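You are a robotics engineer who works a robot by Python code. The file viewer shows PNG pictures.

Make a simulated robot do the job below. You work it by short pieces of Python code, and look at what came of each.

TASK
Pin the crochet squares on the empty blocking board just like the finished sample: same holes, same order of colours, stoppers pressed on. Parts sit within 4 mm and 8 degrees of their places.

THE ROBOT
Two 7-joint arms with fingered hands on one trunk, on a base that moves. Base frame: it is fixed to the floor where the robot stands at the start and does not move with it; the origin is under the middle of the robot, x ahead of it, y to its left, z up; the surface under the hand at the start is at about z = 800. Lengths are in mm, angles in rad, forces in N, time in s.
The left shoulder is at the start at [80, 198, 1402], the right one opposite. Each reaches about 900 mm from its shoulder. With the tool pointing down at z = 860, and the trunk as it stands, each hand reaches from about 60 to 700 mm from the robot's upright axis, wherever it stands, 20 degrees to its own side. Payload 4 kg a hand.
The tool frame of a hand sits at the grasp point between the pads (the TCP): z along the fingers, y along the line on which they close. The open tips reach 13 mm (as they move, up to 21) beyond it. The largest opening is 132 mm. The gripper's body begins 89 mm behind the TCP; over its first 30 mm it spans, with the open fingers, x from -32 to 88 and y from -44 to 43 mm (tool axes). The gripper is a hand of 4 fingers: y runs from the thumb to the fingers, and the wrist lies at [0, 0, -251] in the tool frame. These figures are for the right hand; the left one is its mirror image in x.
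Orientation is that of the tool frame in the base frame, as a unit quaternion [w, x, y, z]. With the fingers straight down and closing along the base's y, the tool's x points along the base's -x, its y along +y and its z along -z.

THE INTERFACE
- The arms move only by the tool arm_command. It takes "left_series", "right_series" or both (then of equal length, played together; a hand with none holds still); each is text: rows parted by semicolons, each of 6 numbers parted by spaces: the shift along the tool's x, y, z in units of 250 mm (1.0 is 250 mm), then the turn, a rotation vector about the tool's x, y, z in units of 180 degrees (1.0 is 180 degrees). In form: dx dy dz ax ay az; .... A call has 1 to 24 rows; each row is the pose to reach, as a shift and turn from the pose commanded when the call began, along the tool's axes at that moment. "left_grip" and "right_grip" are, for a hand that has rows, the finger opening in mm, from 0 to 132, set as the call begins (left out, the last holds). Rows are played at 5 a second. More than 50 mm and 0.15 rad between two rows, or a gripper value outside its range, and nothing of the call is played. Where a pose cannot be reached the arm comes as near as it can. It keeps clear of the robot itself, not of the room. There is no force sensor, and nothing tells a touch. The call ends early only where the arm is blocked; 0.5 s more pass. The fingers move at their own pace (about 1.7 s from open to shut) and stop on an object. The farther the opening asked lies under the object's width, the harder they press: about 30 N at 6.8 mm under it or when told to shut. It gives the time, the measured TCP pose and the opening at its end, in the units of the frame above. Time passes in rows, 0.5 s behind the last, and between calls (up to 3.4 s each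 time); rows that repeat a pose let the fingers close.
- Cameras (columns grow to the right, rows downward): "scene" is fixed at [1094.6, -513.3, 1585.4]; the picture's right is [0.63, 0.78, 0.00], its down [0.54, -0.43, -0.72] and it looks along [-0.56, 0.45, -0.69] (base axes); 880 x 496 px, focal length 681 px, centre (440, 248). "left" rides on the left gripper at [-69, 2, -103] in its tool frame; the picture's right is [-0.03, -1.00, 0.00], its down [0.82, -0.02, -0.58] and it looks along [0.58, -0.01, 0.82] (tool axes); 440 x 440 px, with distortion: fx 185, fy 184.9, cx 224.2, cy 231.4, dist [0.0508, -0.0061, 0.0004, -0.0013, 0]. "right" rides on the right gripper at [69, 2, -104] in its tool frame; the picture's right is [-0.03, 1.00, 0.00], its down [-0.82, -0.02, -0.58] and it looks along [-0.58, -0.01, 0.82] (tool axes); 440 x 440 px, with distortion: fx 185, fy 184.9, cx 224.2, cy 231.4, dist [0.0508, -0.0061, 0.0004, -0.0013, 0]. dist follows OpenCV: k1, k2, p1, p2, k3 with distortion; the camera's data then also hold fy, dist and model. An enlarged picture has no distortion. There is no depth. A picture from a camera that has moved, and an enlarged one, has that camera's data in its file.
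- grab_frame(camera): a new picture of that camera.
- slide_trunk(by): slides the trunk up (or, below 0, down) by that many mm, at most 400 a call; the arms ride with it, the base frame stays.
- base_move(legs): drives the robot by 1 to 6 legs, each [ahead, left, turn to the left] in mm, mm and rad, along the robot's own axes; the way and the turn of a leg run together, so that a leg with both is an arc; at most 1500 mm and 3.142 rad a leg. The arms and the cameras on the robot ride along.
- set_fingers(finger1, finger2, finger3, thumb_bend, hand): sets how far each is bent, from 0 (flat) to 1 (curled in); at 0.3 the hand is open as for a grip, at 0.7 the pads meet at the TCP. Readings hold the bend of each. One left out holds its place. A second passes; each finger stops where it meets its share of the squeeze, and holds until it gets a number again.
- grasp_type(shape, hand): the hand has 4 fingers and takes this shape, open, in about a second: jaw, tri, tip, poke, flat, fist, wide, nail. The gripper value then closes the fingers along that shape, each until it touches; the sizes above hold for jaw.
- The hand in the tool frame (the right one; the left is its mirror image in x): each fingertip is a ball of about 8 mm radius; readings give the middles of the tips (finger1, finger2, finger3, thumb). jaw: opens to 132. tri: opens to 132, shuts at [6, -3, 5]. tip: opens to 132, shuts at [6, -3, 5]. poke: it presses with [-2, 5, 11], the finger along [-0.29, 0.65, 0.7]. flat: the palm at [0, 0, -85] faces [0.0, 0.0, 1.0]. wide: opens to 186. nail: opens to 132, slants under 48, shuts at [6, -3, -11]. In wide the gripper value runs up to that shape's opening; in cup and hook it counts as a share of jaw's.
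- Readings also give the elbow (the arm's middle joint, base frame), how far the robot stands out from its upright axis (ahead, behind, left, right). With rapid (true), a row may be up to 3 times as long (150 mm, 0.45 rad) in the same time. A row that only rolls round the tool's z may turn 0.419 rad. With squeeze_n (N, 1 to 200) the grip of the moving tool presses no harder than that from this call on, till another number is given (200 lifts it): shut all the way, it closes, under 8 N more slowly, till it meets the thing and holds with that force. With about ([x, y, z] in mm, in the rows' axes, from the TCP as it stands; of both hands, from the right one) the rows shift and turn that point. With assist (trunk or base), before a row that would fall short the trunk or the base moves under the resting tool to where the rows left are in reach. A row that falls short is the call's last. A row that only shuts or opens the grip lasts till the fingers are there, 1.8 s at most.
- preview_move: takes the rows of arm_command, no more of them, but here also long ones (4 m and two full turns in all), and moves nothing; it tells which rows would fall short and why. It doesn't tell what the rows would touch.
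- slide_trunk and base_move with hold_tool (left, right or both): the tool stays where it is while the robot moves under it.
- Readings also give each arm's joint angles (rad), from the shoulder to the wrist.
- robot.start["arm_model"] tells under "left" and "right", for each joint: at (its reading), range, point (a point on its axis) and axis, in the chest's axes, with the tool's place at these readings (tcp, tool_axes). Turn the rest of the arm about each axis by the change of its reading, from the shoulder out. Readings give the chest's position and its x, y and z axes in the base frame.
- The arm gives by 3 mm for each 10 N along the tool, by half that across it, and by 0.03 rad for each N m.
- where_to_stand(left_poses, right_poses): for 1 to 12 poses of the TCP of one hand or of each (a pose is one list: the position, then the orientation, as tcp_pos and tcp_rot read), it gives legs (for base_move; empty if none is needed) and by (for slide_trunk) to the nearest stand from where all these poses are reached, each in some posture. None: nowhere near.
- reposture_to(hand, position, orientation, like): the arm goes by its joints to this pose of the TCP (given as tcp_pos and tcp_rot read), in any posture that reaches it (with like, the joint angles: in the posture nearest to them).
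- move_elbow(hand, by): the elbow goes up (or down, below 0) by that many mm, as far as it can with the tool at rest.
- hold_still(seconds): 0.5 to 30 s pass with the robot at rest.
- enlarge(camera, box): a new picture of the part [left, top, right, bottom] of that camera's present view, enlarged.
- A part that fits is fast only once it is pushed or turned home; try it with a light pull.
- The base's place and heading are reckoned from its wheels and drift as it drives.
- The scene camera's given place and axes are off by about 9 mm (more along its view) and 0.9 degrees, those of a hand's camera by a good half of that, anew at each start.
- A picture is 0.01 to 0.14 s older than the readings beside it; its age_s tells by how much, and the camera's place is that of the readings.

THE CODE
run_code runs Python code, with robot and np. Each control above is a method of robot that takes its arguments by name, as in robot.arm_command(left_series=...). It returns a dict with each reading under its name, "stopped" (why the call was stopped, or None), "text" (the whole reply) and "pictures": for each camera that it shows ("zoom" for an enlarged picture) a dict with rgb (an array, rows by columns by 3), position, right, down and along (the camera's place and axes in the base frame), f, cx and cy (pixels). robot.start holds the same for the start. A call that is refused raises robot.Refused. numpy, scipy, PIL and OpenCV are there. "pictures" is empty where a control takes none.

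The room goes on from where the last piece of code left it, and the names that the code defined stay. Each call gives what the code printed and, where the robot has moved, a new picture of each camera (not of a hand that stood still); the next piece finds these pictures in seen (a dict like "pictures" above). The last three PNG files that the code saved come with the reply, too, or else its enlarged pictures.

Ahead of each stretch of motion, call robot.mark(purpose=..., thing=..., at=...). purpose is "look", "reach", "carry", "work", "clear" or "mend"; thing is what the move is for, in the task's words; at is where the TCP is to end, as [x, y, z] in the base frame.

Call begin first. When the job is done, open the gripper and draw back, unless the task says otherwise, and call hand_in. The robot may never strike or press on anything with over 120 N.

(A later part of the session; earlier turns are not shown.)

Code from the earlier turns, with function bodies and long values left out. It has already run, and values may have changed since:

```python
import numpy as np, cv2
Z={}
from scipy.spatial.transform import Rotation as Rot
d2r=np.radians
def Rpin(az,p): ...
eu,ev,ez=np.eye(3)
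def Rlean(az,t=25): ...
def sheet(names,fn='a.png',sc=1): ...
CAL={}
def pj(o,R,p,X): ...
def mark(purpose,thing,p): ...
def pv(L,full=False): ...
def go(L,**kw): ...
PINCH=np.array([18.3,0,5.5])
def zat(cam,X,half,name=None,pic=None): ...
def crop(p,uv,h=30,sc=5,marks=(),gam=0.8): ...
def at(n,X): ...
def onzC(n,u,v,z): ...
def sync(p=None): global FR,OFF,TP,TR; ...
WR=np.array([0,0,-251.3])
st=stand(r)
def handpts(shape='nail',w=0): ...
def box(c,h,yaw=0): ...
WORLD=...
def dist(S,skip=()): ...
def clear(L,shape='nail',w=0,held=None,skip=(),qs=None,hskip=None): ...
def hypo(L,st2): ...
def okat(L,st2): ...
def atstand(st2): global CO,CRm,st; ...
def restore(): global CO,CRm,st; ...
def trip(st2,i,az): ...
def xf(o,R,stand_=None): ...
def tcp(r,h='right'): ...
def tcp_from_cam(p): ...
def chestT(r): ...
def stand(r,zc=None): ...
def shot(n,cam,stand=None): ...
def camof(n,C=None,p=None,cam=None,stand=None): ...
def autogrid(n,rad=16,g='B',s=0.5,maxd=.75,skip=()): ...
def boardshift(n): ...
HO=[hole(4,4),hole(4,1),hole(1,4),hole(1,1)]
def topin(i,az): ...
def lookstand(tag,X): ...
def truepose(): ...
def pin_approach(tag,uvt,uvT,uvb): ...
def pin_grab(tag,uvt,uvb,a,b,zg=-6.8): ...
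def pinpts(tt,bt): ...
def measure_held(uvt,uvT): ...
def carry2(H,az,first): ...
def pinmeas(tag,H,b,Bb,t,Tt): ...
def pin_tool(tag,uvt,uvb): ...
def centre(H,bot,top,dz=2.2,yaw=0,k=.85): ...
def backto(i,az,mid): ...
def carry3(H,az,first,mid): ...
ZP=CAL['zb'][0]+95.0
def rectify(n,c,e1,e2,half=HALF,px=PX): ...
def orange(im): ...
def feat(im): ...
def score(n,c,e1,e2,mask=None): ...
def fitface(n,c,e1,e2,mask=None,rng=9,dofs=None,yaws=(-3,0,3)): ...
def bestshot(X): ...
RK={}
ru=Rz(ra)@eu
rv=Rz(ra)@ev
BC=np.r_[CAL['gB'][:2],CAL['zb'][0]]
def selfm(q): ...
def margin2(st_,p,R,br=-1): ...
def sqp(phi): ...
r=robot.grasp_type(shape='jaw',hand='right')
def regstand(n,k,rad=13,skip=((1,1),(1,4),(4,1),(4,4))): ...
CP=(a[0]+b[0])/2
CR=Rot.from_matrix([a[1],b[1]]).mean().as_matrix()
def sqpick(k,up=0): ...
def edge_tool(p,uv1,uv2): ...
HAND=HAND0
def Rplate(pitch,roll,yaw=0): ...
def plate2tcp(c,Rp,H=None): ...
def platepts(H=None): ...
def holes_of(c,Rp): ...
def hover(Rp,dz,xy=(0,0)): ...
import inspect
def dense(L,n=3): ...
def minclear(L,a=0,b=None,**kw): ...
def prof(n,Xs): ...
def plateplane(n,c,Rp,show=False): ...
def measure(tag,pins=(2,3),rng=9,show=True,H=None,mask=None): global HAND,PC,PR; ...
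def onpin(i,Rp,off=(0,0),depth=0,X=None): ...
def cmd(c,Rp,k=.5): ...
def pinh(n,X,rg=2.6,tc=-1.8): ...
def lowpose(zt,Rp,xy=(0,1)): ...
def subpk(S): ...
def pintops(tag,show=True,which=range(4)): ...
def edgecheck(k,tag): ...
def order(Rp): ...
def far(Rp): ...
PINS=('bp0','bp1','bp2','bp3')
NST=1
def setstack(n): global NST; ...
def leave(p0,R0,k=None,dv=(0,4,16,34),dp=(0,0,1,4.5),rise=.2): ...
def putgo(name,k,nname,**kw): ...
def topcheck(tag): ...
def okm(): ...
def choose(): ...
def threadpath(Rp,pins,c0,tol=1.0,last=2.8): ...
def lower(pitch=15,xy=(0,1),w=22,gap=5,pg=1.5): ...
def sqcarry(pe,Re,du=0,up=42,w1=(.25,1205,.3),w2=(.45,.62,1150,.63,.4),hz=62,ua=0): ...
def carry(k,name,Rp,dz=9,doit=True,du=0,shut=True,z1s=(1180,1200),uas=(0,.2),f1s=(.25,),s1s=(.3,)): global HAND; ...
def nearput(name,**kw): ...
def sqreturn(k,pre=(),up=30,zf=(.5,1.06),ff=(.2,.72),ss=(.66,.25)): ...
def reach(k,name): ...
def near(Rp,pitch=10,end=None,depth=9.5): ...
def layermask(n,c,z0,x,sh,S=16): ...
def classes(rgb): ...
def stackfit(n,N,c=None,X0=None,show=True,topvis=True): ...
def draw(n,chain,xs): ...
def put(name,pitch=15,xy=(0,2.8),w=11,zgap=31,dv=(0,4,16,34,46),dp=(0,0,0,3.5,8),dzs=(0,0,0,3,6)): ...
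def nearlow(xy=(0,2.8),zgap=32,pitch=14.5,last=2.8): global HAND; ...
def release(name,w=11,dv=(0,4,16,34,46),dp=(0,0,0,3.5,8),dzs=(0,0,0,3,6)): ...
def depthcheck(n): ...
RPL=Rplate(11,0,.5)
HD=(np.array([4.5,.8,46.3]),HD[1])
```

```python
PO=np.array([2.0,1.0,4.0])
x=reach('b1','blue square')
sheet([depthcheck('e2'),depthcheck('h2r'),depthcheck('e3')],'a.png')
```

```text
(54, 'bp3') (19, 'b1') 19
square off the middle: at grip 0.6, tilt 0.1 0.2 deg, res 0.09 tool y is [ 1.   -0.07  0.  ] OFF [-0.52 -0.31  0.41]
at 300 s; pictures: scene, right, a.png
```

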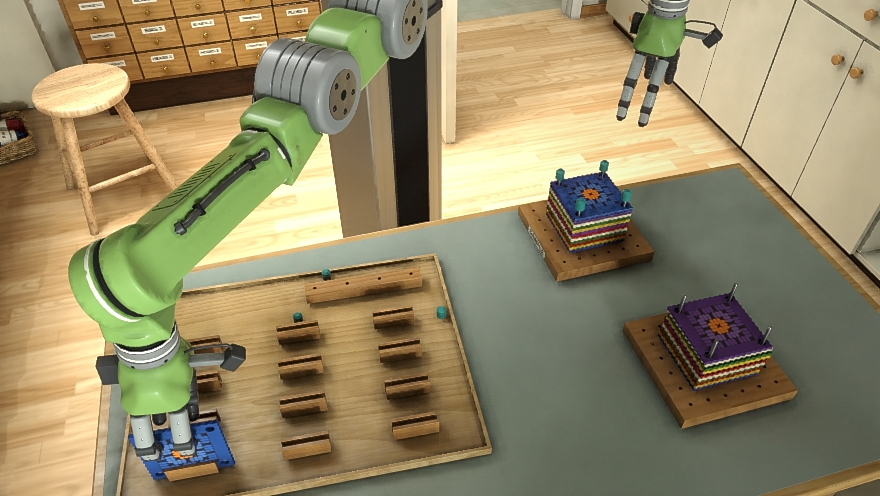

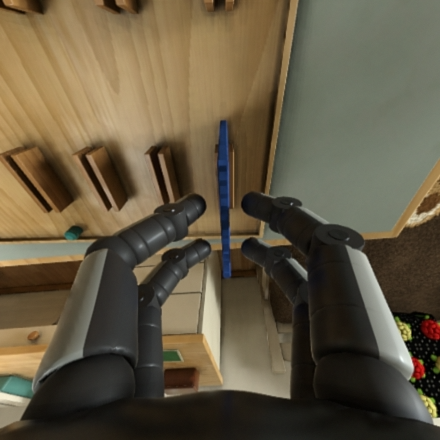

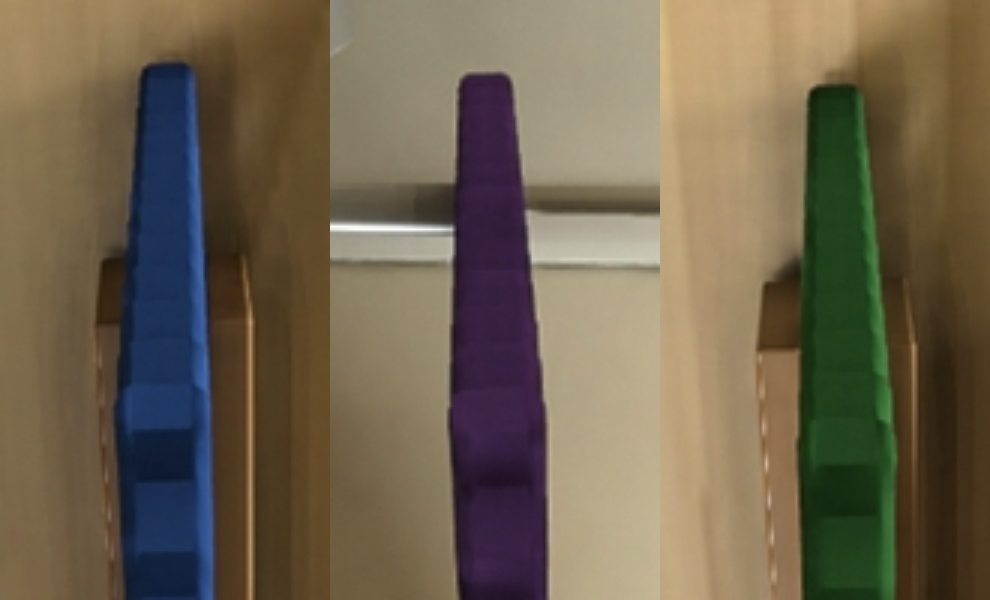

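```python
RPL=Rplate(14,0);HD=(np.array([4.0,.8,46.3]),HD[1])
if carry('b1','blue square',RPL,dz=8,z1s=(1195,1208),uas=(0,),f1s=(.25,.35),s1s=(.22,.3)):
    measure('h1',H=HD);assert okm();HS=[HAND[0]]
    far(RPL);measure('h2',pins=(3,),H=HD);HS.append(HAND[0])
```

```text
(28, 'bp3', 21, 'slotr2') 20 (1208, 0, 0.25, 0.3, 0.6, 1165, 0.58, 64, np.float64(2.26)) every row is in reach
grip 0.0
plate [  0.62   5.58 936.93] pitch 14.4 roll 0.2 yaw -0.2 score 0.96 res 0.06 pins [[-2.76, -0.88], [0.97, -0.93]] OFF [ 2.04  2.14 -1.35]
in hand [ 4.84  1.76 48.72] [-0.79  0.   -0.49]
hole-pin [[1.6, 4.5, 6.6], [0.4, 6.8, 26.0], [1.2, 4.0, 6.9], [0.4, 6.6, 26.4]]
[[-0.4, 2.1, 16.6], [-0.6, 1.5, 14.3], [-0.6, 1.5, 8.3]]
plate [ -0.45   0.15 927.93] pitch 14.0 roll 0.2 yaw -0.2 score 0.97 res 0.05 pins [[0.19, -0.93]] OFF [-0.03  1.31  1.69]
in hand [ 3.94  1.12 47.08] [-0.78  0.04 -0.51]
hole-pin [[0.6, -0.8, -2.1], [-0.6, 1.3, 16.8], [0.1, -1.3, -1.8], [-0.7, 1.1, 17.0]]
at 307 s; pictures: scene, right, 945_zoom.png, 949_zoom.png, 950_zoom.png
```

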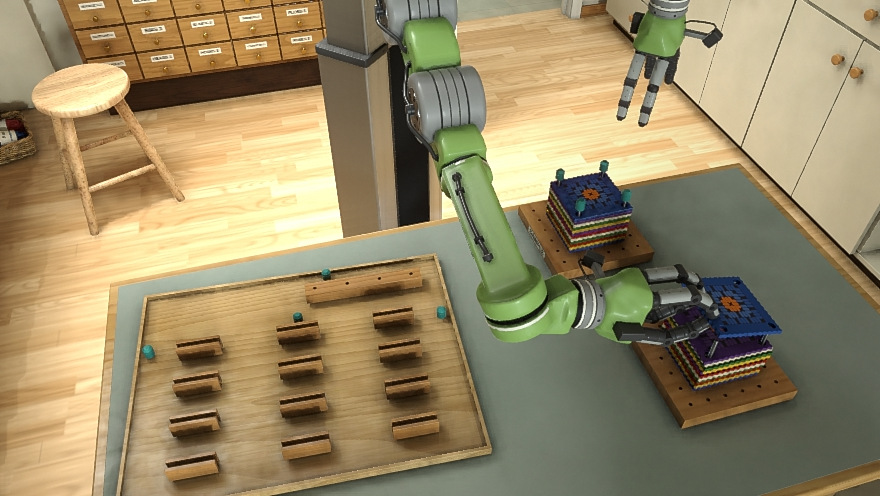

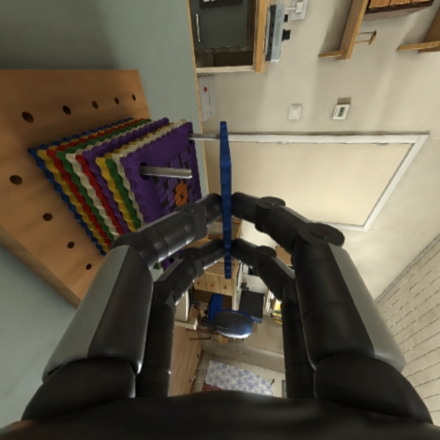

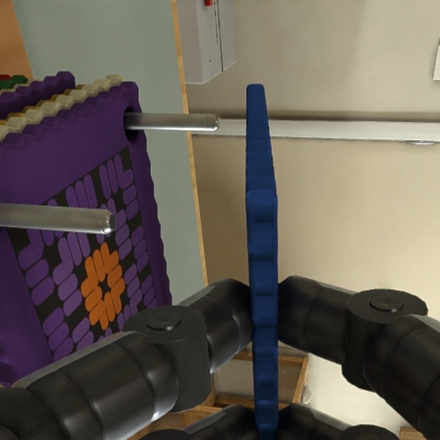

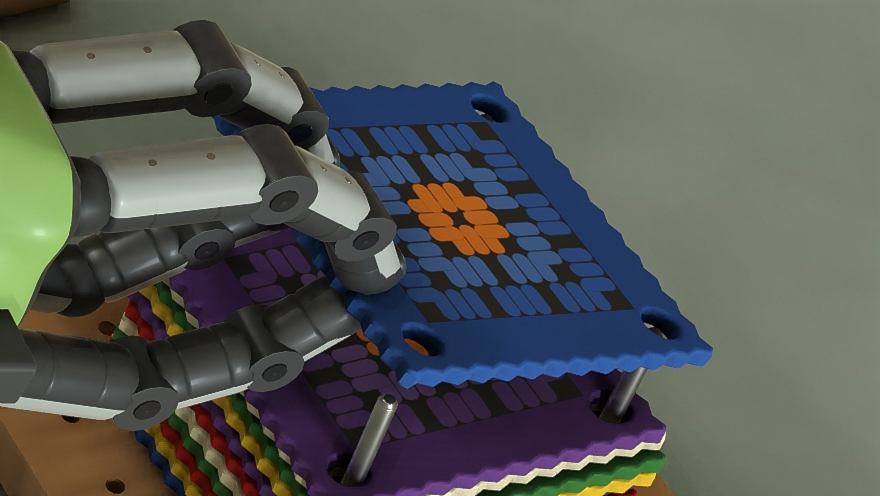

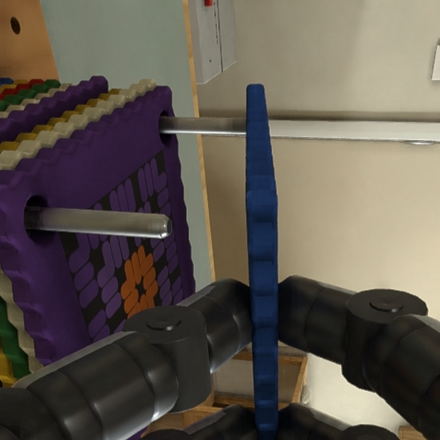

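```python
H0=HAND;HAND=(HAND[0]*.75+HS[0]*.25,HAND[1])
t=(onpin(1,RPL)+onpin(3,RPL))/2
C=[np.r_[(PC[:2]+t[:2])/2,t[2]+10],t+[0,.2,2],t+[0,.2,-2],t+[0,.8,-4.3]]
L=[cmd(c,RPL,.4) for c in C];print([p.round(1) for p,R in L],minclear(L,shape='jaw',w=0,skip=PINS))
assert minclear(L,shape='jaw',w=0,skip=PINS)[0]>=0
go(L,quiet=True);measure('h3',pins=(),H=HD);print(np.degrees(Rot.from_matrix(H0[1].T@HAND[1]).as_rotvec()))
```

```text
[array([759.3, 416.4, 930. ]), array([759.5, 416. , 922. ]), array([759.5, 416. , 918. ]), array([759.5, 416.6, 915.7])] (2, 'mystack')
plate [  0.2    0.05 907.1 ] pitch 14.0 roll -0.3 yaw 0.2 score 0.97 res 0.06 pins [] OFF [0.48 0.5  0.97]
in hand [ 4.43  1.49 47.77] [-0.68  0.06 -0.58]
hole-pin [[1.1, -0.7, -22.6], [0.2, 1.4, -3.8], [0.6, -1.6, -23.0], [0.2, 0.8, -4.2]]
[ 0.1   0.02 -0.07]
at 308 s; pictures: scene, right, 955_zoom.png, 956_zoom.png
```

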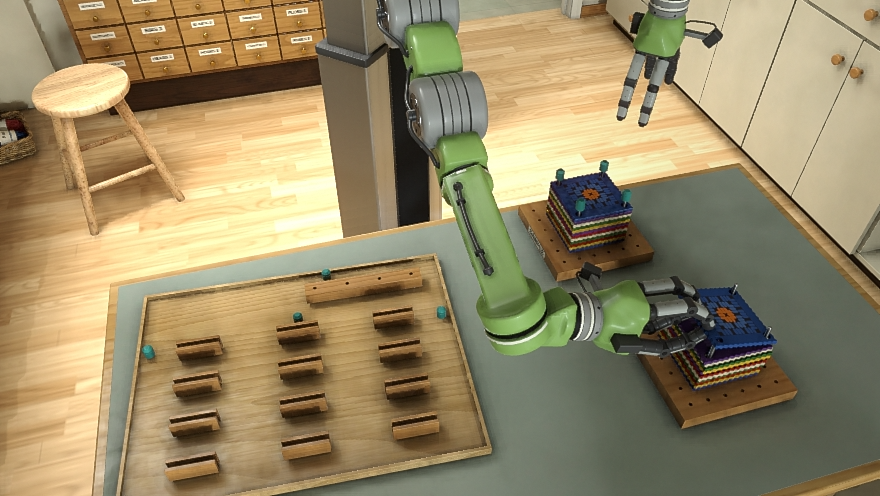

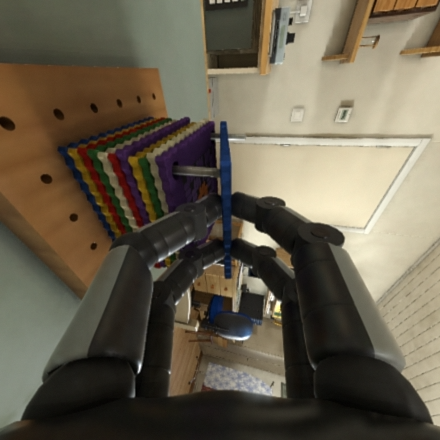

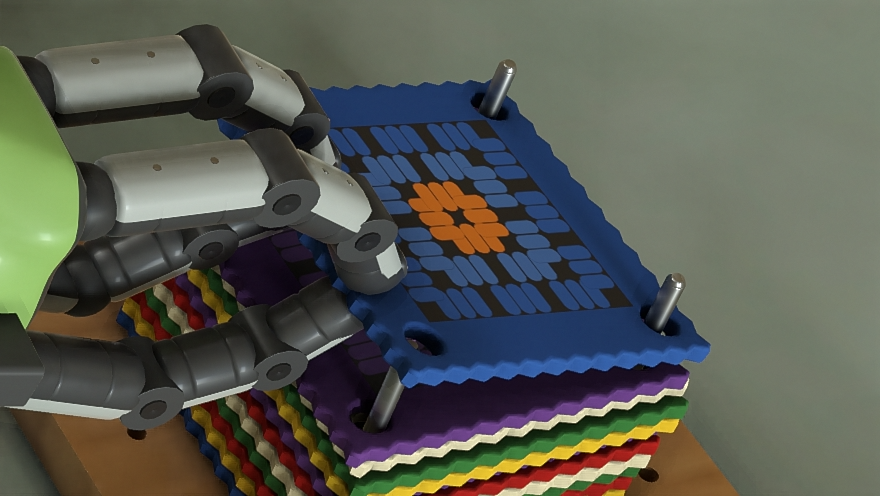

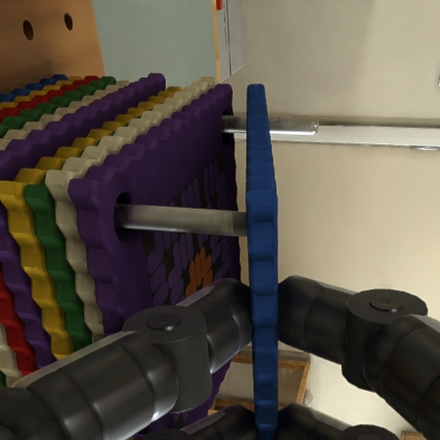

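```python
L=[(CP+[-.2,3.0,.2],CR)];print(clear(L,shape='jaw',w=0,skip=PINS));go(L,quiet=True)
release('blue square',w=9.5,dv=(1,5,16,27),dp=(0,0,0,0),dzs=(0,0,0,0))
```

```text
[(0, 'mystack')]
[(-2, 'mystack'), (0, 'mystack'), (7, 'mystack'), (14, 'mystack')]
top square 12 off [ 1.9 -5.2] yaw 0.1 score 0.89
pin tops [([-0.4, -4.5], 0.95), ([0.6, -4.3], 0.94), ([0.1, -4.5], 0.95), ([4.5, -4.8], 0.72)]
[[-1.   -0.75 -1.25 -0.75  0.5   0.75 -1.5   2.5   2.25 -0.5   0.    2.  ]
 [-2.25 -1.75 -1.25 -1.   -1.5  -1.25 -0.75 -1.   -0.75 -1.25 -2.75 -5.  ]
 [ 0.    0.   -0.25  0.    0.    0.    0.    0.    0.    0.    0.5   0.  ]]
at 310 s; pictures: scene, right, pins.png, fit.png
```

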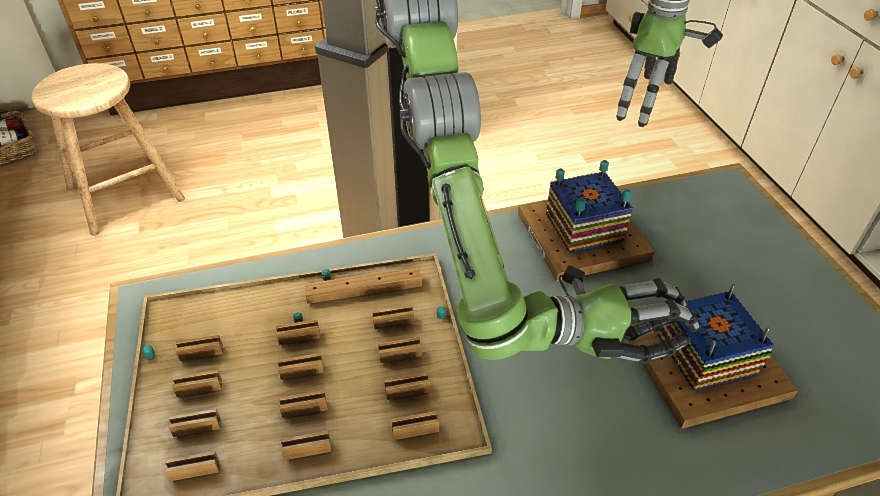

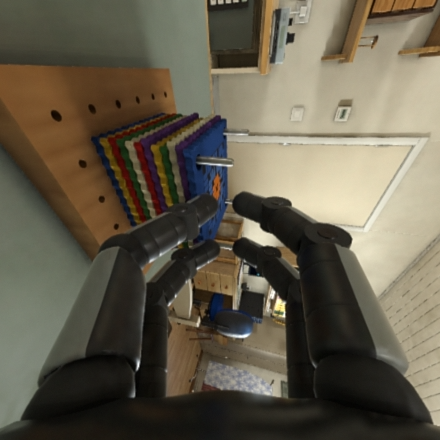

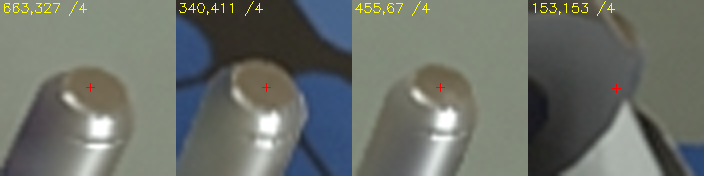

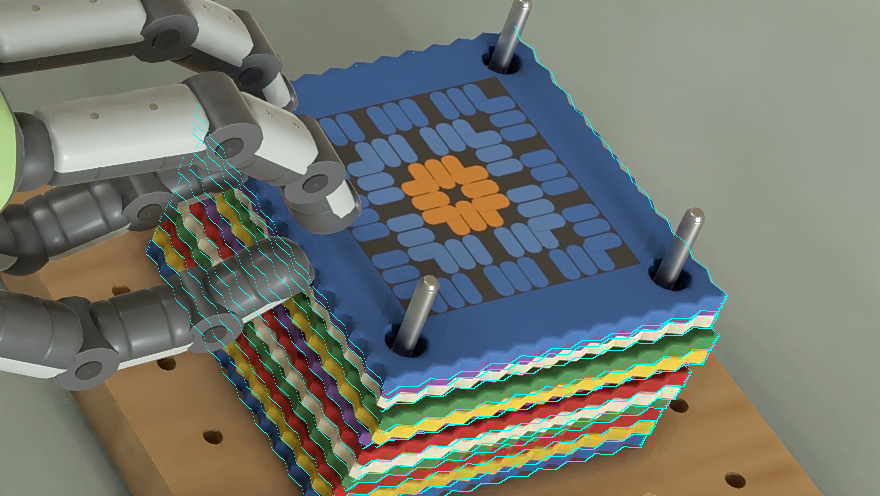

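```python
sync();ft=np.array(r['right_fingertips']);print(ft,OFF)
tipl=np.array([0,-12.7,5.0]);print('tips now',[(TP+TR@(tipl+[x,0,0])).round(1) for x in (18,-18)])
def Rhand(az,pitch):
    z=np.array([np.cos(d2r(az))*np.cos(d2r(pitch)),np.sin(d2r(az))*np.cos(d2r(pitch)),-np.sin(d2r(pitch))]);x=np.cross(ez,z);x/=np.linalg.norm(x);return np.stack([x,np.cross(z,x),z],1)
Rn=Rhand(90+np.degrees(CAL['gB'][2]/1000),14);print(Rn,CR)
def tp(v,z=893.3): return np.array([BC[0]+1,v,z])-Rn@tipl-.3*OFF,Rn
ve=BC[1]+.8-48.5-8
L=[tp(ve-14,897),tp(ve-10),tp(ve-5),tp(ve-2),tp(ve)]
print([p.round(1) for p,R in L],CP,clear(L,shape='jaw',w=9.5),pv(L))
mark('work','top blue square',L[-1][0]);go(L)
topcheck('d1s');pintops('P1',which=(0,1,2));print(stackfit('d1s',NST).T)
```

```text
[[ 18.1  13.    7. ]
 [-18.1  13.    5.8]
 [-17.6 -12.    4.9]
 [ 18.2 -12.3   5.1]] [ 0.02 -0.81  1.39]
tips now [array([742. , 395.3, 903.3]), array([777.8, 392.1, 904.3])]
[[-1.   -0.   -0.  ]
 [-0.    0.24  0.97]
 [ 0.    0.97 -0.24]] [[-1.   -0.    0.09]
 [ 0.09  0.23  0.97]
 [-0.02  0.97 -0.23]]
[array([760.8, 392.8, 910.1]), array([760.8, 396.8, 906.4]), array([760.8, 401.8, 906.4]), array([760.8, 404.8, 906.4]), array([760.8, 406.8, 906.4])] [759.34 392.59 915.9 ] [(12, 'mystack'), (7, 'mystack'), (2, 'mystack'), (-1, 'mystack'), (-3, 'mystack')] every row is in reach
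t 311.5 stop None cmd [760.83 406.83 906.42] err [ 0.34 -2.07 -0.12] ang [-1.72  1.07 -0.25] w 9.0 q [ 0.8   0.19  0.75  0.34  1.91 -1.84 -1.28]
top square 12 off [1.4 3.2] yaw 1.1 score 0.90
pin tops [([-0.7, 2.2], 0.95), ([0.3, 2.4], 0.95), ([-0.5, 0.2], 0.94)]
[[-1.   -0.75 -1.25 -0.75  0.5   0.75 -1.5   2.5   2.25 -0.5  -0.25  1.5 ]
 [-2.25 -1.75 -1.25 -1.   -1.5  -1.   -0.75 -0.75 -0.25  0.25  0.    3.25]
 [ 0.    0.   -0.25  0.    0.    0.    0.   -0.25  0.    0.    0.5   1.  ]]
at 311 s; pictures: scene, right, pins.png, fit.png
```

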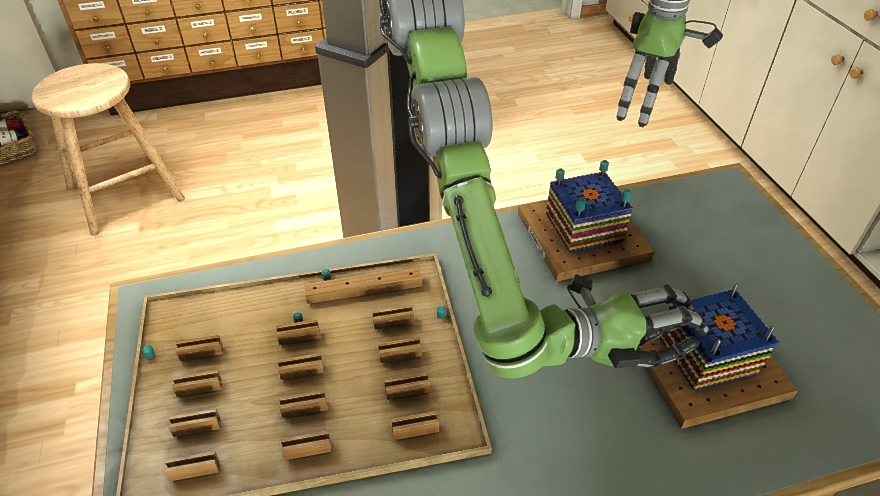

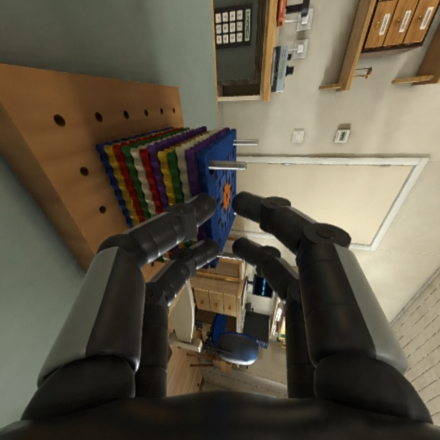

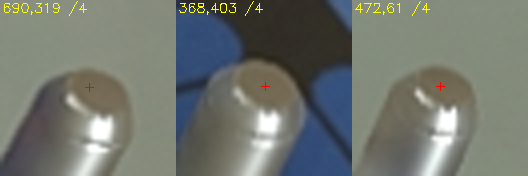

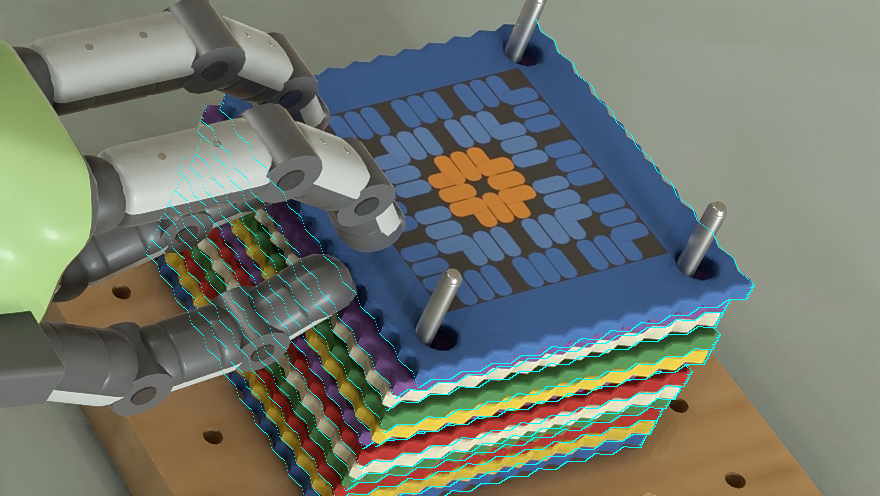

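```python
ST0=dict(A=(574.6,126.8),B=(450,-27.5),C=(530,-83),D=(533,-295))
ims=[]
for k_,p_ in ST0.items():
    zat('scene',[*p_,815],41,'S'+k_);uv=at('S'+k_,[*p_,822.2]);ims.append(crop(Z['S'+k_],uv,60,3,[uv],gam=.6));print(k_,uv)
sheet(ims,'a.png');sheet(['SB'],'b.png');sheet(['SC'],'c.png')
```

```text
A [438.8  226.48]
B [436.83 229.36]
C [434.52 228.3 ]
D [429.53 227.42]
at 311 s; pictures: a.png, b.png, c.png
```

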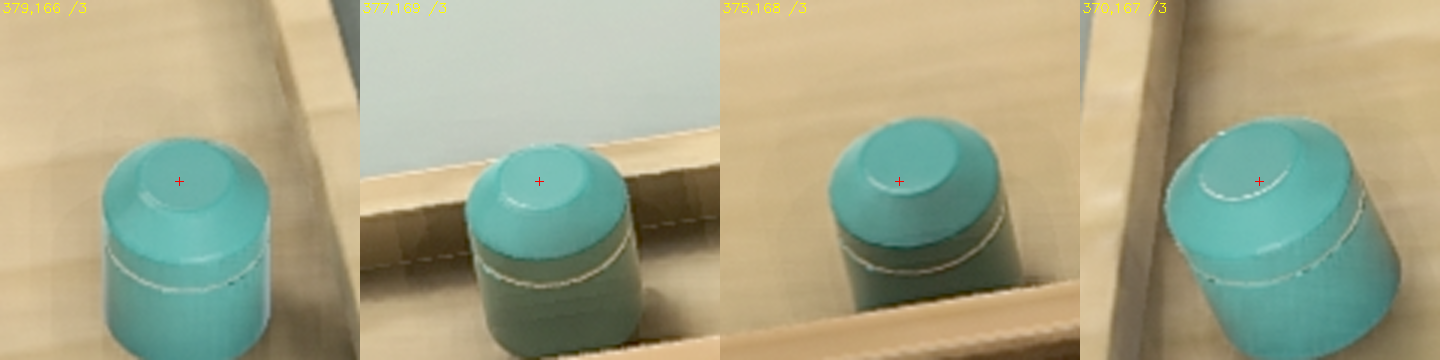

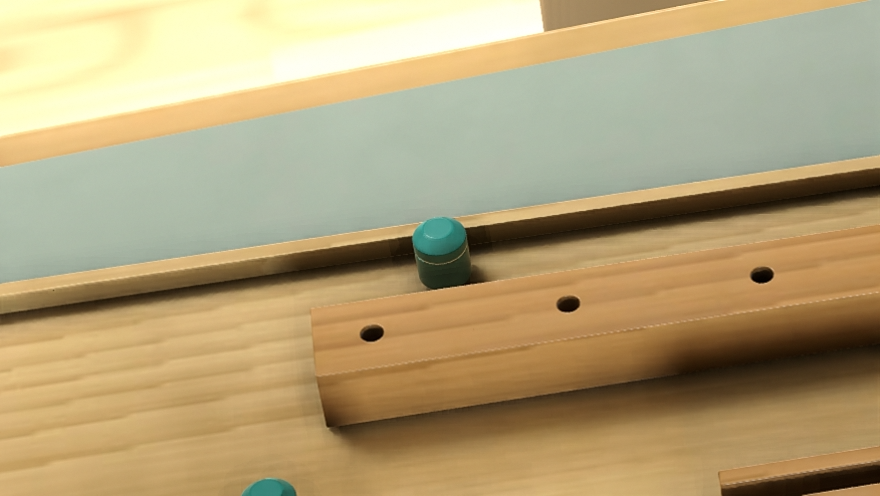

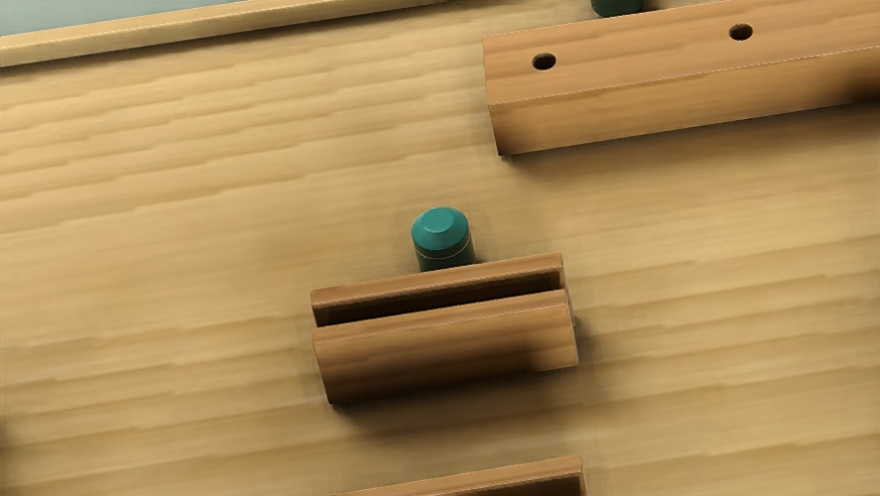

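```python
tops=dict(A=(379+185/3,166+175/3),B=(377+(545-360)/3,169+176/3),C=(375+(909-720)/3,168+156/3),D=(370+(1246-1080)/3,167+162/3))
ST={k_:onzC('S'+k_,*uv,822.2) for k_,uv in tops.items()};print(ST)
print('hand-camera views')
for n,uv in dict(stA1=(216,219),stB2=(178,238),stC2=(216,252),stD3=(217,263)).items(): print(n,onzC(n,*uv,822.2))
print('holder',[onzC('SB',*uv,827).round(1) for uv in ((311,309),(317,376),(880,226),(880,293))],onzC('SB',329,427,805.5))
print('slot',[onzC('SC',*uv,827.5).round(1) for uv in ((311,291),(562,253),(567,301),(314,341))],onzC('SC',331,405,805.5))
print('rim near',[onzC('SB',*uv,815).round(1) for uv in ((0,283),(0,295),(880,157),(880,170))],onzC('SB',0,313,805.5))
sheet(['SA'],'b.png');sheet(['SD'],'c.png')
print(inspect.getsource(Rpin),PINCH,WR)
```

```text
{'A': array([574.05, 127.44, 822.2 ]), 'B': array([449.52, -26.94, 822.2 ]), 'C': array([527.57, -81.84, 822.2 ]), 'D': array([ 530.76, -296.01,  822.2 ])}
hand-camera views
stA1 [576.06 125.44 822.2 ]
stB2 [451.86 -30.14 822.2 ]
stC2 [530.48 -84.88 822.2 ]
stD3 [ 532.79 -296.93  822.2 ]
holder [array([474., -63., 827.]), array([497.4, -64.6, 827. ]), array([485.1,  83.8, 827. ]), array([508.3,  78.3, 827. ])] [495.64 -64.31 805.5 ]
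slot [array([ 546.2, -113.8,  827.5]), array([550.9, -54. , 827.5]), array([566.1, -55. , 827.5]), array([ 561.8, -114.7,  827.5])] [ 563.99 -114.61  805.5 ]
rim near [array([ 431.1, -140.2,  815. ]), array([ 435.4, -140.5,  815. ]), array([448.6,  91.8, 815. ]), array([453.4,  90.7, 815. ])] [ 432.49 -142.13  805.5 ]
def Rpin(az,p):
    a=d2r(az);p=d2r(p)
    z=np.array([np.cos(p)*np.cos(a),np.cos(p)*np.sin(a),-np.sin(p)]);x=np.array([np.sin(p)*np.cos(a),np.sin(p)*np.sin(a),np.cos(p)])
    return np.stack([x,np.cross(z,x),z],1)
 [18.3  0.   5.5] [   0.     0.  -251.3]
at 311 s; pictures: b.png, c.png
```

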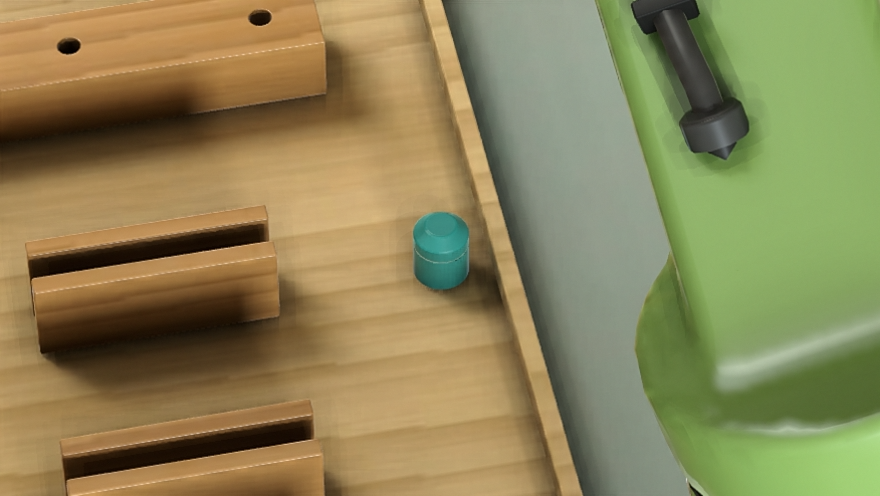

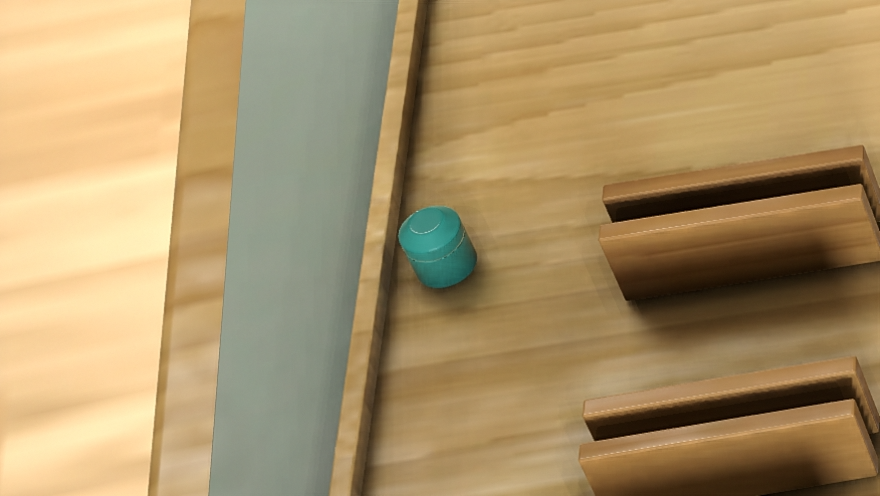

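```python
print([onzC('SA',*uv,815).round(1) for uv in ((418,0),(441,0),(556,496),(584,496))],[onzC('SD',*uv,815).round(1) for uv in ((398,0),(420,0),(329,496),(355,496))])
YW=-4.25
def mid2(n,uvs): return np.mean([onzC(n,*uv,815) for uv in uvs],0)
a_=mid2('SA',((418,0),(441,0),(556,496),(584,496)));d_=mid2('SD',((398,0),(420,0),(329,496),(355,496)))
WORLD['tray']=box([620,-85,796.5],[190,240,10],YW)
WORLD['rimN']=box([442,-24.5,810],[2.3,300,5],YW);WORLD['rimL']=box([*a_[:2],810],[200,2.3,5],YW);WORLD['rimR']=box([*d_[:2],810],[200,2.3,5],YW)
WORLD['holder']=box([492.3,26,816.5],[12,90,10.5],YW)
for k_ in RK: WORLD['slot'+k_]=box([RK[k_][0]-1.4,RK[k_][1]+.3,817],[8.2,30,11.5],YW)
for k_ in ST: WORLD['st'+k_]=box([*ST[k_][:2],814],[7,7,8.5],0)
for k_ in list(WORLD):
    if k_ in RK: print('still there',k_)
SHO=np.array([292,171])
print(st)
def Rl(azx,t): return Rlean(azx+180,t)     # azx: where the camera and wrist lie, seen from the pinch
def lpx(X,azx,t): R=Rl(azx,t);return np.array(X,float)-R@PINCH,R
print(Rl(0,30).round(2))
for k_ in ST:
    print(k_)
    for t in (20,30,40):
        o=[]
        for az in range(-180,180,15):
            p,R=lpx([*ST[k_][:2],816.5],az,t);c=clear([(p,R)],shape='jaw',w=26,skip=('st'+k_,'tray'))[0];c2=clear([(p,R)],shape='jaw',w=12,skip=('st'+k_,'tray'))[0];W=p+R@WR;d=np.linalg.norm(W[:2]-SHO)
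            if min(c[0],c2[0])>=2: o.append('%d:%d/%d'%(az,min(c[0],c2[0]),d))
        print(' t',t,' '.join(o))
```

```text
[array([491.5, 144.5, 815. ]), array([493.1, 150.3, 815. ]), array([656.6, 132.5, 815. ]), array([658.4, 138.8, 815. ])] [array([ 450.4, -306.7,  815. ]), array([ 451.9, -301.4,  815. ]), array([ 599.1, -317.1,  815. ]), array([ 600.7, -311.4,  815. ])]
(np.float64(94.20797979990012), np.float64(253.6182975499507), np.float64(44.94430252145846), np.float64(1349.3))
[[ 0.87 -0.   -0.5 ]
 [-0.   -1.    0.  ]
 [-0.5  -0.   -0.87]]
A
 t 20 -90:2/304
 t 30 -90:2/322
 t 40 -90:3/342
B
 t 20 
 t 30 
 t 40 
C
 t 20 
 t 30 
 t 40 -180:4/266 150:4/205 165:4/231
D
 t 20 90:2/462
 t 30 90:2/427
 t 40 90:2/396
at 311 s; pictures: none, as the robot has not moved
```

```python
def rings(n,c,ax=ez,prof_=((7,0),(7,10),(7,13.2),(4,16.7)),im=None,sc=1):
    im=(255*(Z[n]['rgb']/255.)**.7).astype(np.uint8).copy() if im is None else im
    e1=np.cross(ax,ev);e1/=np.linalg.norm(e1);e2=np.cross(ax,e1);a=np.linspace(0,2*np.pi,49)[:,None]
    for rr,h in prof_:
        uv=pj(*camof(n),Z[n],c+ax*h+rr*(np.cos(a)*e1+np.sin(a)*e2))*sc
        for q in uv[::2]: cv2.circle(im,(int(q[0]),int(q[1])),0,(255,0,0),-1)
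    return im
ims=[]
for n,uv in dict(stB2=(178,238),stC2=(216,252),stA1=(216,219)).items():
    c=onzC(n,*uv,822.2)-[0,0,16.7];im=rings(n,c)
    for d in (8,10,12):
        for z,col in ((805.5,(0,255,0)),(813.5,(0,0,255))):
            dd,tt_=(-ru,rv) if n=='stB2' else (rv,ru)
            if n!='stC2':
                q=pj(*camof(n),Z[n],[np.r_[(c+dd*d+tt_*s)[:2],z] for s in (-18,-12)]);cv2.line(im,tuple(q[0].astype(int).tolist()),tuple(q[1].astype(int).tolist()),col,1)
    ims.append(im)
sheet(ims,'a.png',sc=1.3)
```

```text
at 311 s; pictures: a.png
```

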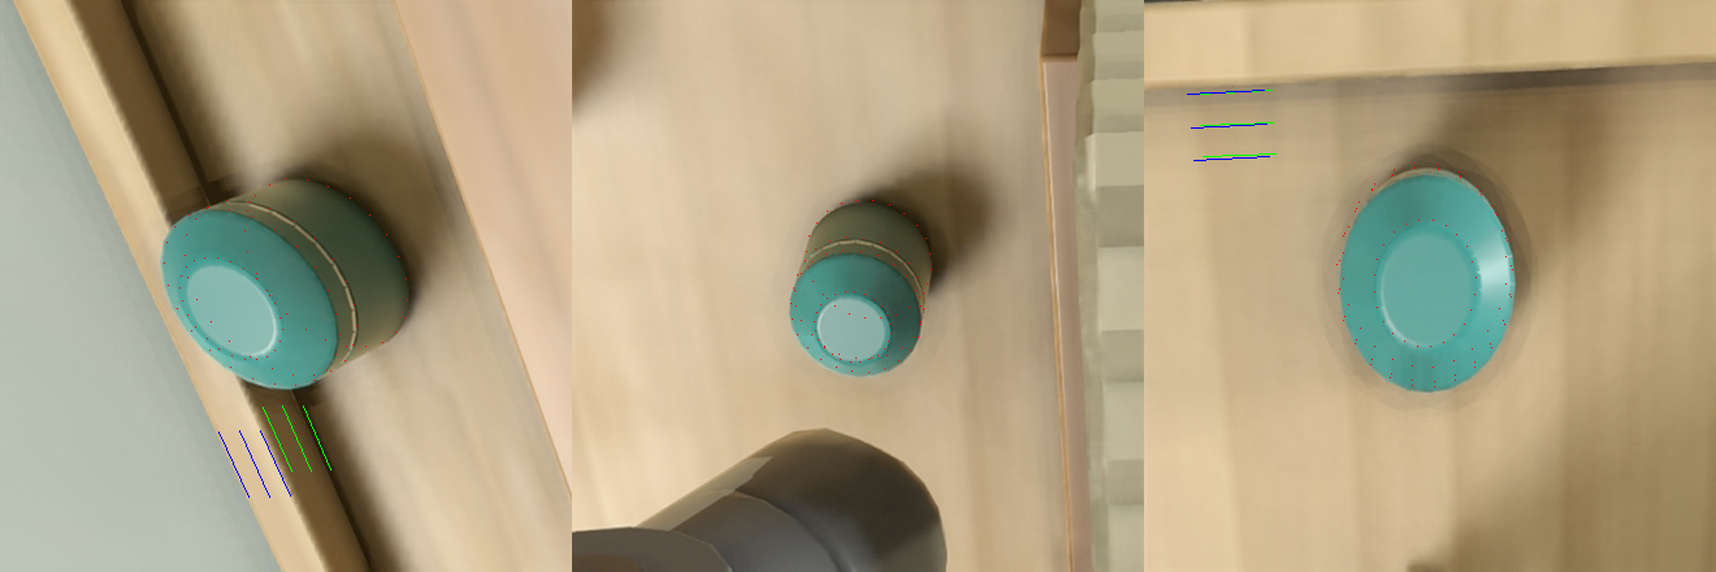

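```python
WORLD['rimN']=box([ST['B'][0]-10.3,ST['B'][1],809.5],[2.3,300,4],YW);WORLD['rimL']=box([ST['A'][0],ST['A'][1]+14.6,809.5],[200,2.3,4],YW);WORLD['rimR']=box([*d_[:2],809.5],[200,2.3,4],YW)
WORLD['tray']=box([620,-85,795.5],[190,240,10],YW)
H=handpts('jaw',20);print([(i,H[i].round(0).tolist()) for i in (0,3,6,9,18,27)],len(H))
for k_,azs in dict(A=(-94,-80,-110,86),B=(-4,6,-14,176),C=(-14,-4,6,176,-170),D=(86,76,96,-94)).items():
    for az in azs:
        o=[]
        for t in (25,30,35,40):
            p,R=lpx([*ST[k_][:2],817],az,t);c=min(clear([(p,R)],shape='jaw',w=w_,skip=('st'+k_,'tray'))[0] for w_ in (21,12))
            H=handpts('jaw',21);i=dist(np.c_[p+H[:,:3]@R.T,H[:,3]],('st'+k_,'tray'))[2];W=p+R@WR
            o.append('t%d %d %s#%d d%d'%(t,*c,i,np.linalg.norm(W[:2]-SHO)))
        print(k_,az,' | '.join(o))
```

```text
[(0, [18.0, 18.0, 5.0, 8.0]), (3, [18.0, 30.0, -6.0, 9.0]), (6, [18.0, 47.0, -32.0, 10.0]), (9, [18.0, -18.0, 5.0, 8.0]), (18, [-18.0, 18.0, 5.0, 8.0]), (27, [-18.0, -18.0, 5.0, 8.0])] 62
A -94 t25 5 rimL#9 d307 | t30 5 rimL#9 d315 | t35 5 rimL#9 d324 | t40 5 rimL#9 d333
A -80 t25 1 rimL#9 d326 | t30 1 rimL#9 d338 | t35 1 rimL#9 d351 | t40 1 rimL#9 d363
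A -110 t25 0 rimL#0 d282 | t30 0 rimL#0 d285 | t35 0 rimL#0 d290 | t40 0 rimL#0 d295
A 86 t25 3 slotg3#1 d292 | t30 4 rimL#1 d297 | t35 4 rimL#1 d304 | t40 4 rimL#1 d311
B -4 t25 1 rimN#9 d322 | t30 1 rimN#9 d339 | t35 1 rimN#9 d355 | t40 1 rimN#9 d372
B 6 t25 -2 rimN#9 d312 | t30 -2 rimN#9 d327 | t35 -2 rimN#9 d342 | t40 -2 rimN#9 d357
B -14 t25 -2 rimN#0 d330 | t30 -2 rimN#0 d349 | t35 -2 rimN#0 d366 | t40 -2 rimN#0 d383
B 176 t25 -2 holder#18 d202 | t30 1 rimN#0 d195 | t35 1 rimN#0 d190 | t40 1 rimN#1 d187
C -14 t25 -2 holder#27 d425 | t30 -1 slotw2#13 d444 | t35 -2 slotw2#13 d462 | t40 -4 slotw2#13 d479
C -4 t25 -2 holder#27 d417 | t30 1 holder#27 d434 | t35 2 slotw2#4 d451 | t40 0 slotw2#4 d467
C 6 t25 -2 holder#27 d407 | t30 -1 slotw2#4 d422 | t35 -3 slotw2#4 d438 | t40 -4 slotw2#4 d452
C 176 t25 -4 slotw2#18 d285 | t30 -1 slotw2#18 d274 | t35 2 slotw2#18 d264 | t40 4 slotw2#18 d256
C -170 t25 -4 slotw2#18 d305 | t30 -1 slotw2#18 d299 | t35 2 slotw2#18 d295 | t40 2 holder#4 d292
D 86 t25 4 rimR#9 d448 | t30 4 rimR#9 d432 | t35 4 rimR#9 d416 | t40 4 rimR#9 d402
D 76 t25 1 rimR#0 d459 | t30 1 rimR#0 d445 | t35 1 rimR#0 d433 | t40 1 rimR#0 d422
D 96 t25 1 rimR#9 d439 | t30 1 rimR#9 d421 | t35 1 rimR#9 d403 | t40 1 rimR#9 d387
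D -94 t25 3 slotg1#27 d605 | t30 4 rimR#1 d623 | t35 3 rimR#1 d641 | t40 3 rimR#1 d658
at 311 s; pictures: none, as the robot has not moved
```

```python
def handdense(w):
    S=[];ch=[(8,5,8),(21,-6.5,8.5),(42,-32,9.5),(35,-85,11)]
    for sx in (18,-18):
        for sy in (1,-1):
            C_=[np.array([sx,sy*(y+w/2*k),z,rr]) for (y,z,rr),k in zip(ch,(1,.9,.5,0))]
            for a,b in zip(C_[:-1],C_[1:]):
                for t in np.linspace(0,1,9): S.append(a+(b-a)*t)
    H=handpts('jaw',w)[36:].copy();H[-1,3]=52
    return np.vstack([S,H,[[0,0,-150,40]]])
oS=camof('SA')[0]
def vis(p,R,X,w=10):
    H=handdense(w);C_=p+H[:,:3]@R.T;out=[]
    for x in X:
        d=oS-x;d/=np.linalg.norm(d);s=(C_-x)@d;m=s>0;out.append((np.linalg.norm((C_-x)-s[:,None]*d,axis=1)-H[:,3])[m].min())
    return np.array(out)
for t in (30,):
  for az in range(-180,181,15):
    X0=np.array([*HO[3][:2],ZP+3]);p,R=lpx(X0+[0,0,11.5],az,t);s=np.cross(ez,oS-X0);s/=np.linalg.norm(s);f=np.cross(s,ez)
    v=vis(p,R,[X0+[0,0,16.7],X0+s*7+[0,0,13],X0-s*7+[0,0,13],X0+s*7,X0-s*7,X0+f*7,X0-[0,0,3],X0-[0,0,14]])
    print(t,az,v.round(0),[int(np.linalg.norm((p+R@WR+HO[i]-HO[3])[:2]-SHO)) for i in range(4)])
```

```text
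30 -180 [-1. -1. -6. -7. -5. -1. -4.  3.] [515, 469, 458, 405]
30 -165 [-6. -5. -7. -4. -7.  1. -1.  4.] [500, 457, 440, 391]
30 -150 [-9. -8. -2.  0. -8. -2. -4.  2.] [493, 454, 431, 385]
30 -135 [ 1. -3.  2. -1. -6. -4. -6.  1.] [496, 461, 430, 390]
30 -120 [ 4.  2. -2. -4. -7. -6. -8. -2.] [507, 477, 440, 404]
30 -105 [-4. -1. -9. -8. -3. -4. -6. -1.] [527, 499, 457, 425]
30 -90 [-6. -9. -0. -5.  6.  3.  2.  7.] [552, 526, 481, 451]
30 -75 [ 4. -1.  9. -2.  6.  6.  5. 10.] [580, 555, 509, 480]
30 -60 [ 7. -2.  5.  0.  4.  9.  7.  9.] [609, 584, 538, 509]
30 -45 [-12.  -5. -11.  -5.  -8. -12. -10. -16.] [638, 611, 567, 537]
30 -30 [ 5. -1. -2. -2.  1.  2.  3.  1.] [664, 635, 594, 562]
30 -15 [ 5.  9. -1.  6. -2.  7.  5. 10.] [686, 655, 616, 582]
30 0 [-5.  1. -7.  7. -5.  4.  2.  7.] [702, 669, 635, 598]
30 15 [-6. -7. -3. -1. -8. -3. -5.  1.] [713, 677, 647, 607]
30 30 [ 3. -4.  2. -7. -5. -7. -8. -2.] [718, 679, 653, 611]
30 45 [ 3.  2. -1. -7. -1. -4. -7.  0.] [716, 674, 654, 608]
30 60 [-8. -1. -7. -8.  1. -2. -4.  2.] [708, 663, 647, 599]
30 75 [-6. -7. -6. -7. -3.  0. -1.  4.] [693, 647, 635, 584]
30 90 [-2. -7. -1. -5. -7. -1. -3.  4.] [674, 625, 617, 564]
30 105 [ 2. -3.  3. -6. -5. -4. -6.  1.] [649, 599, 594, 539]
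30 120 [ 5. -2.  7. -8.  3. -3. -4.  0.] [622, 571, 568, 512]
30 135 [ 9.  1.  3. -2. -1.  5.  4.  7.] [593, 542, 539, 482]
30 150 [ 6.  7. -2.  4. -7. -2. -3.  1.] [564, 513, 510, 453]
30 165 [ 2.  3. -3. -4. -6. -4. -7.  0.] [537, 488, 482, 427]
30 180 [-1. -1. -6. -7. -5. -1. -4.  3.] [515, 469, 458, 405]
at 311 s; pictures: none, as the robot has not moved
```

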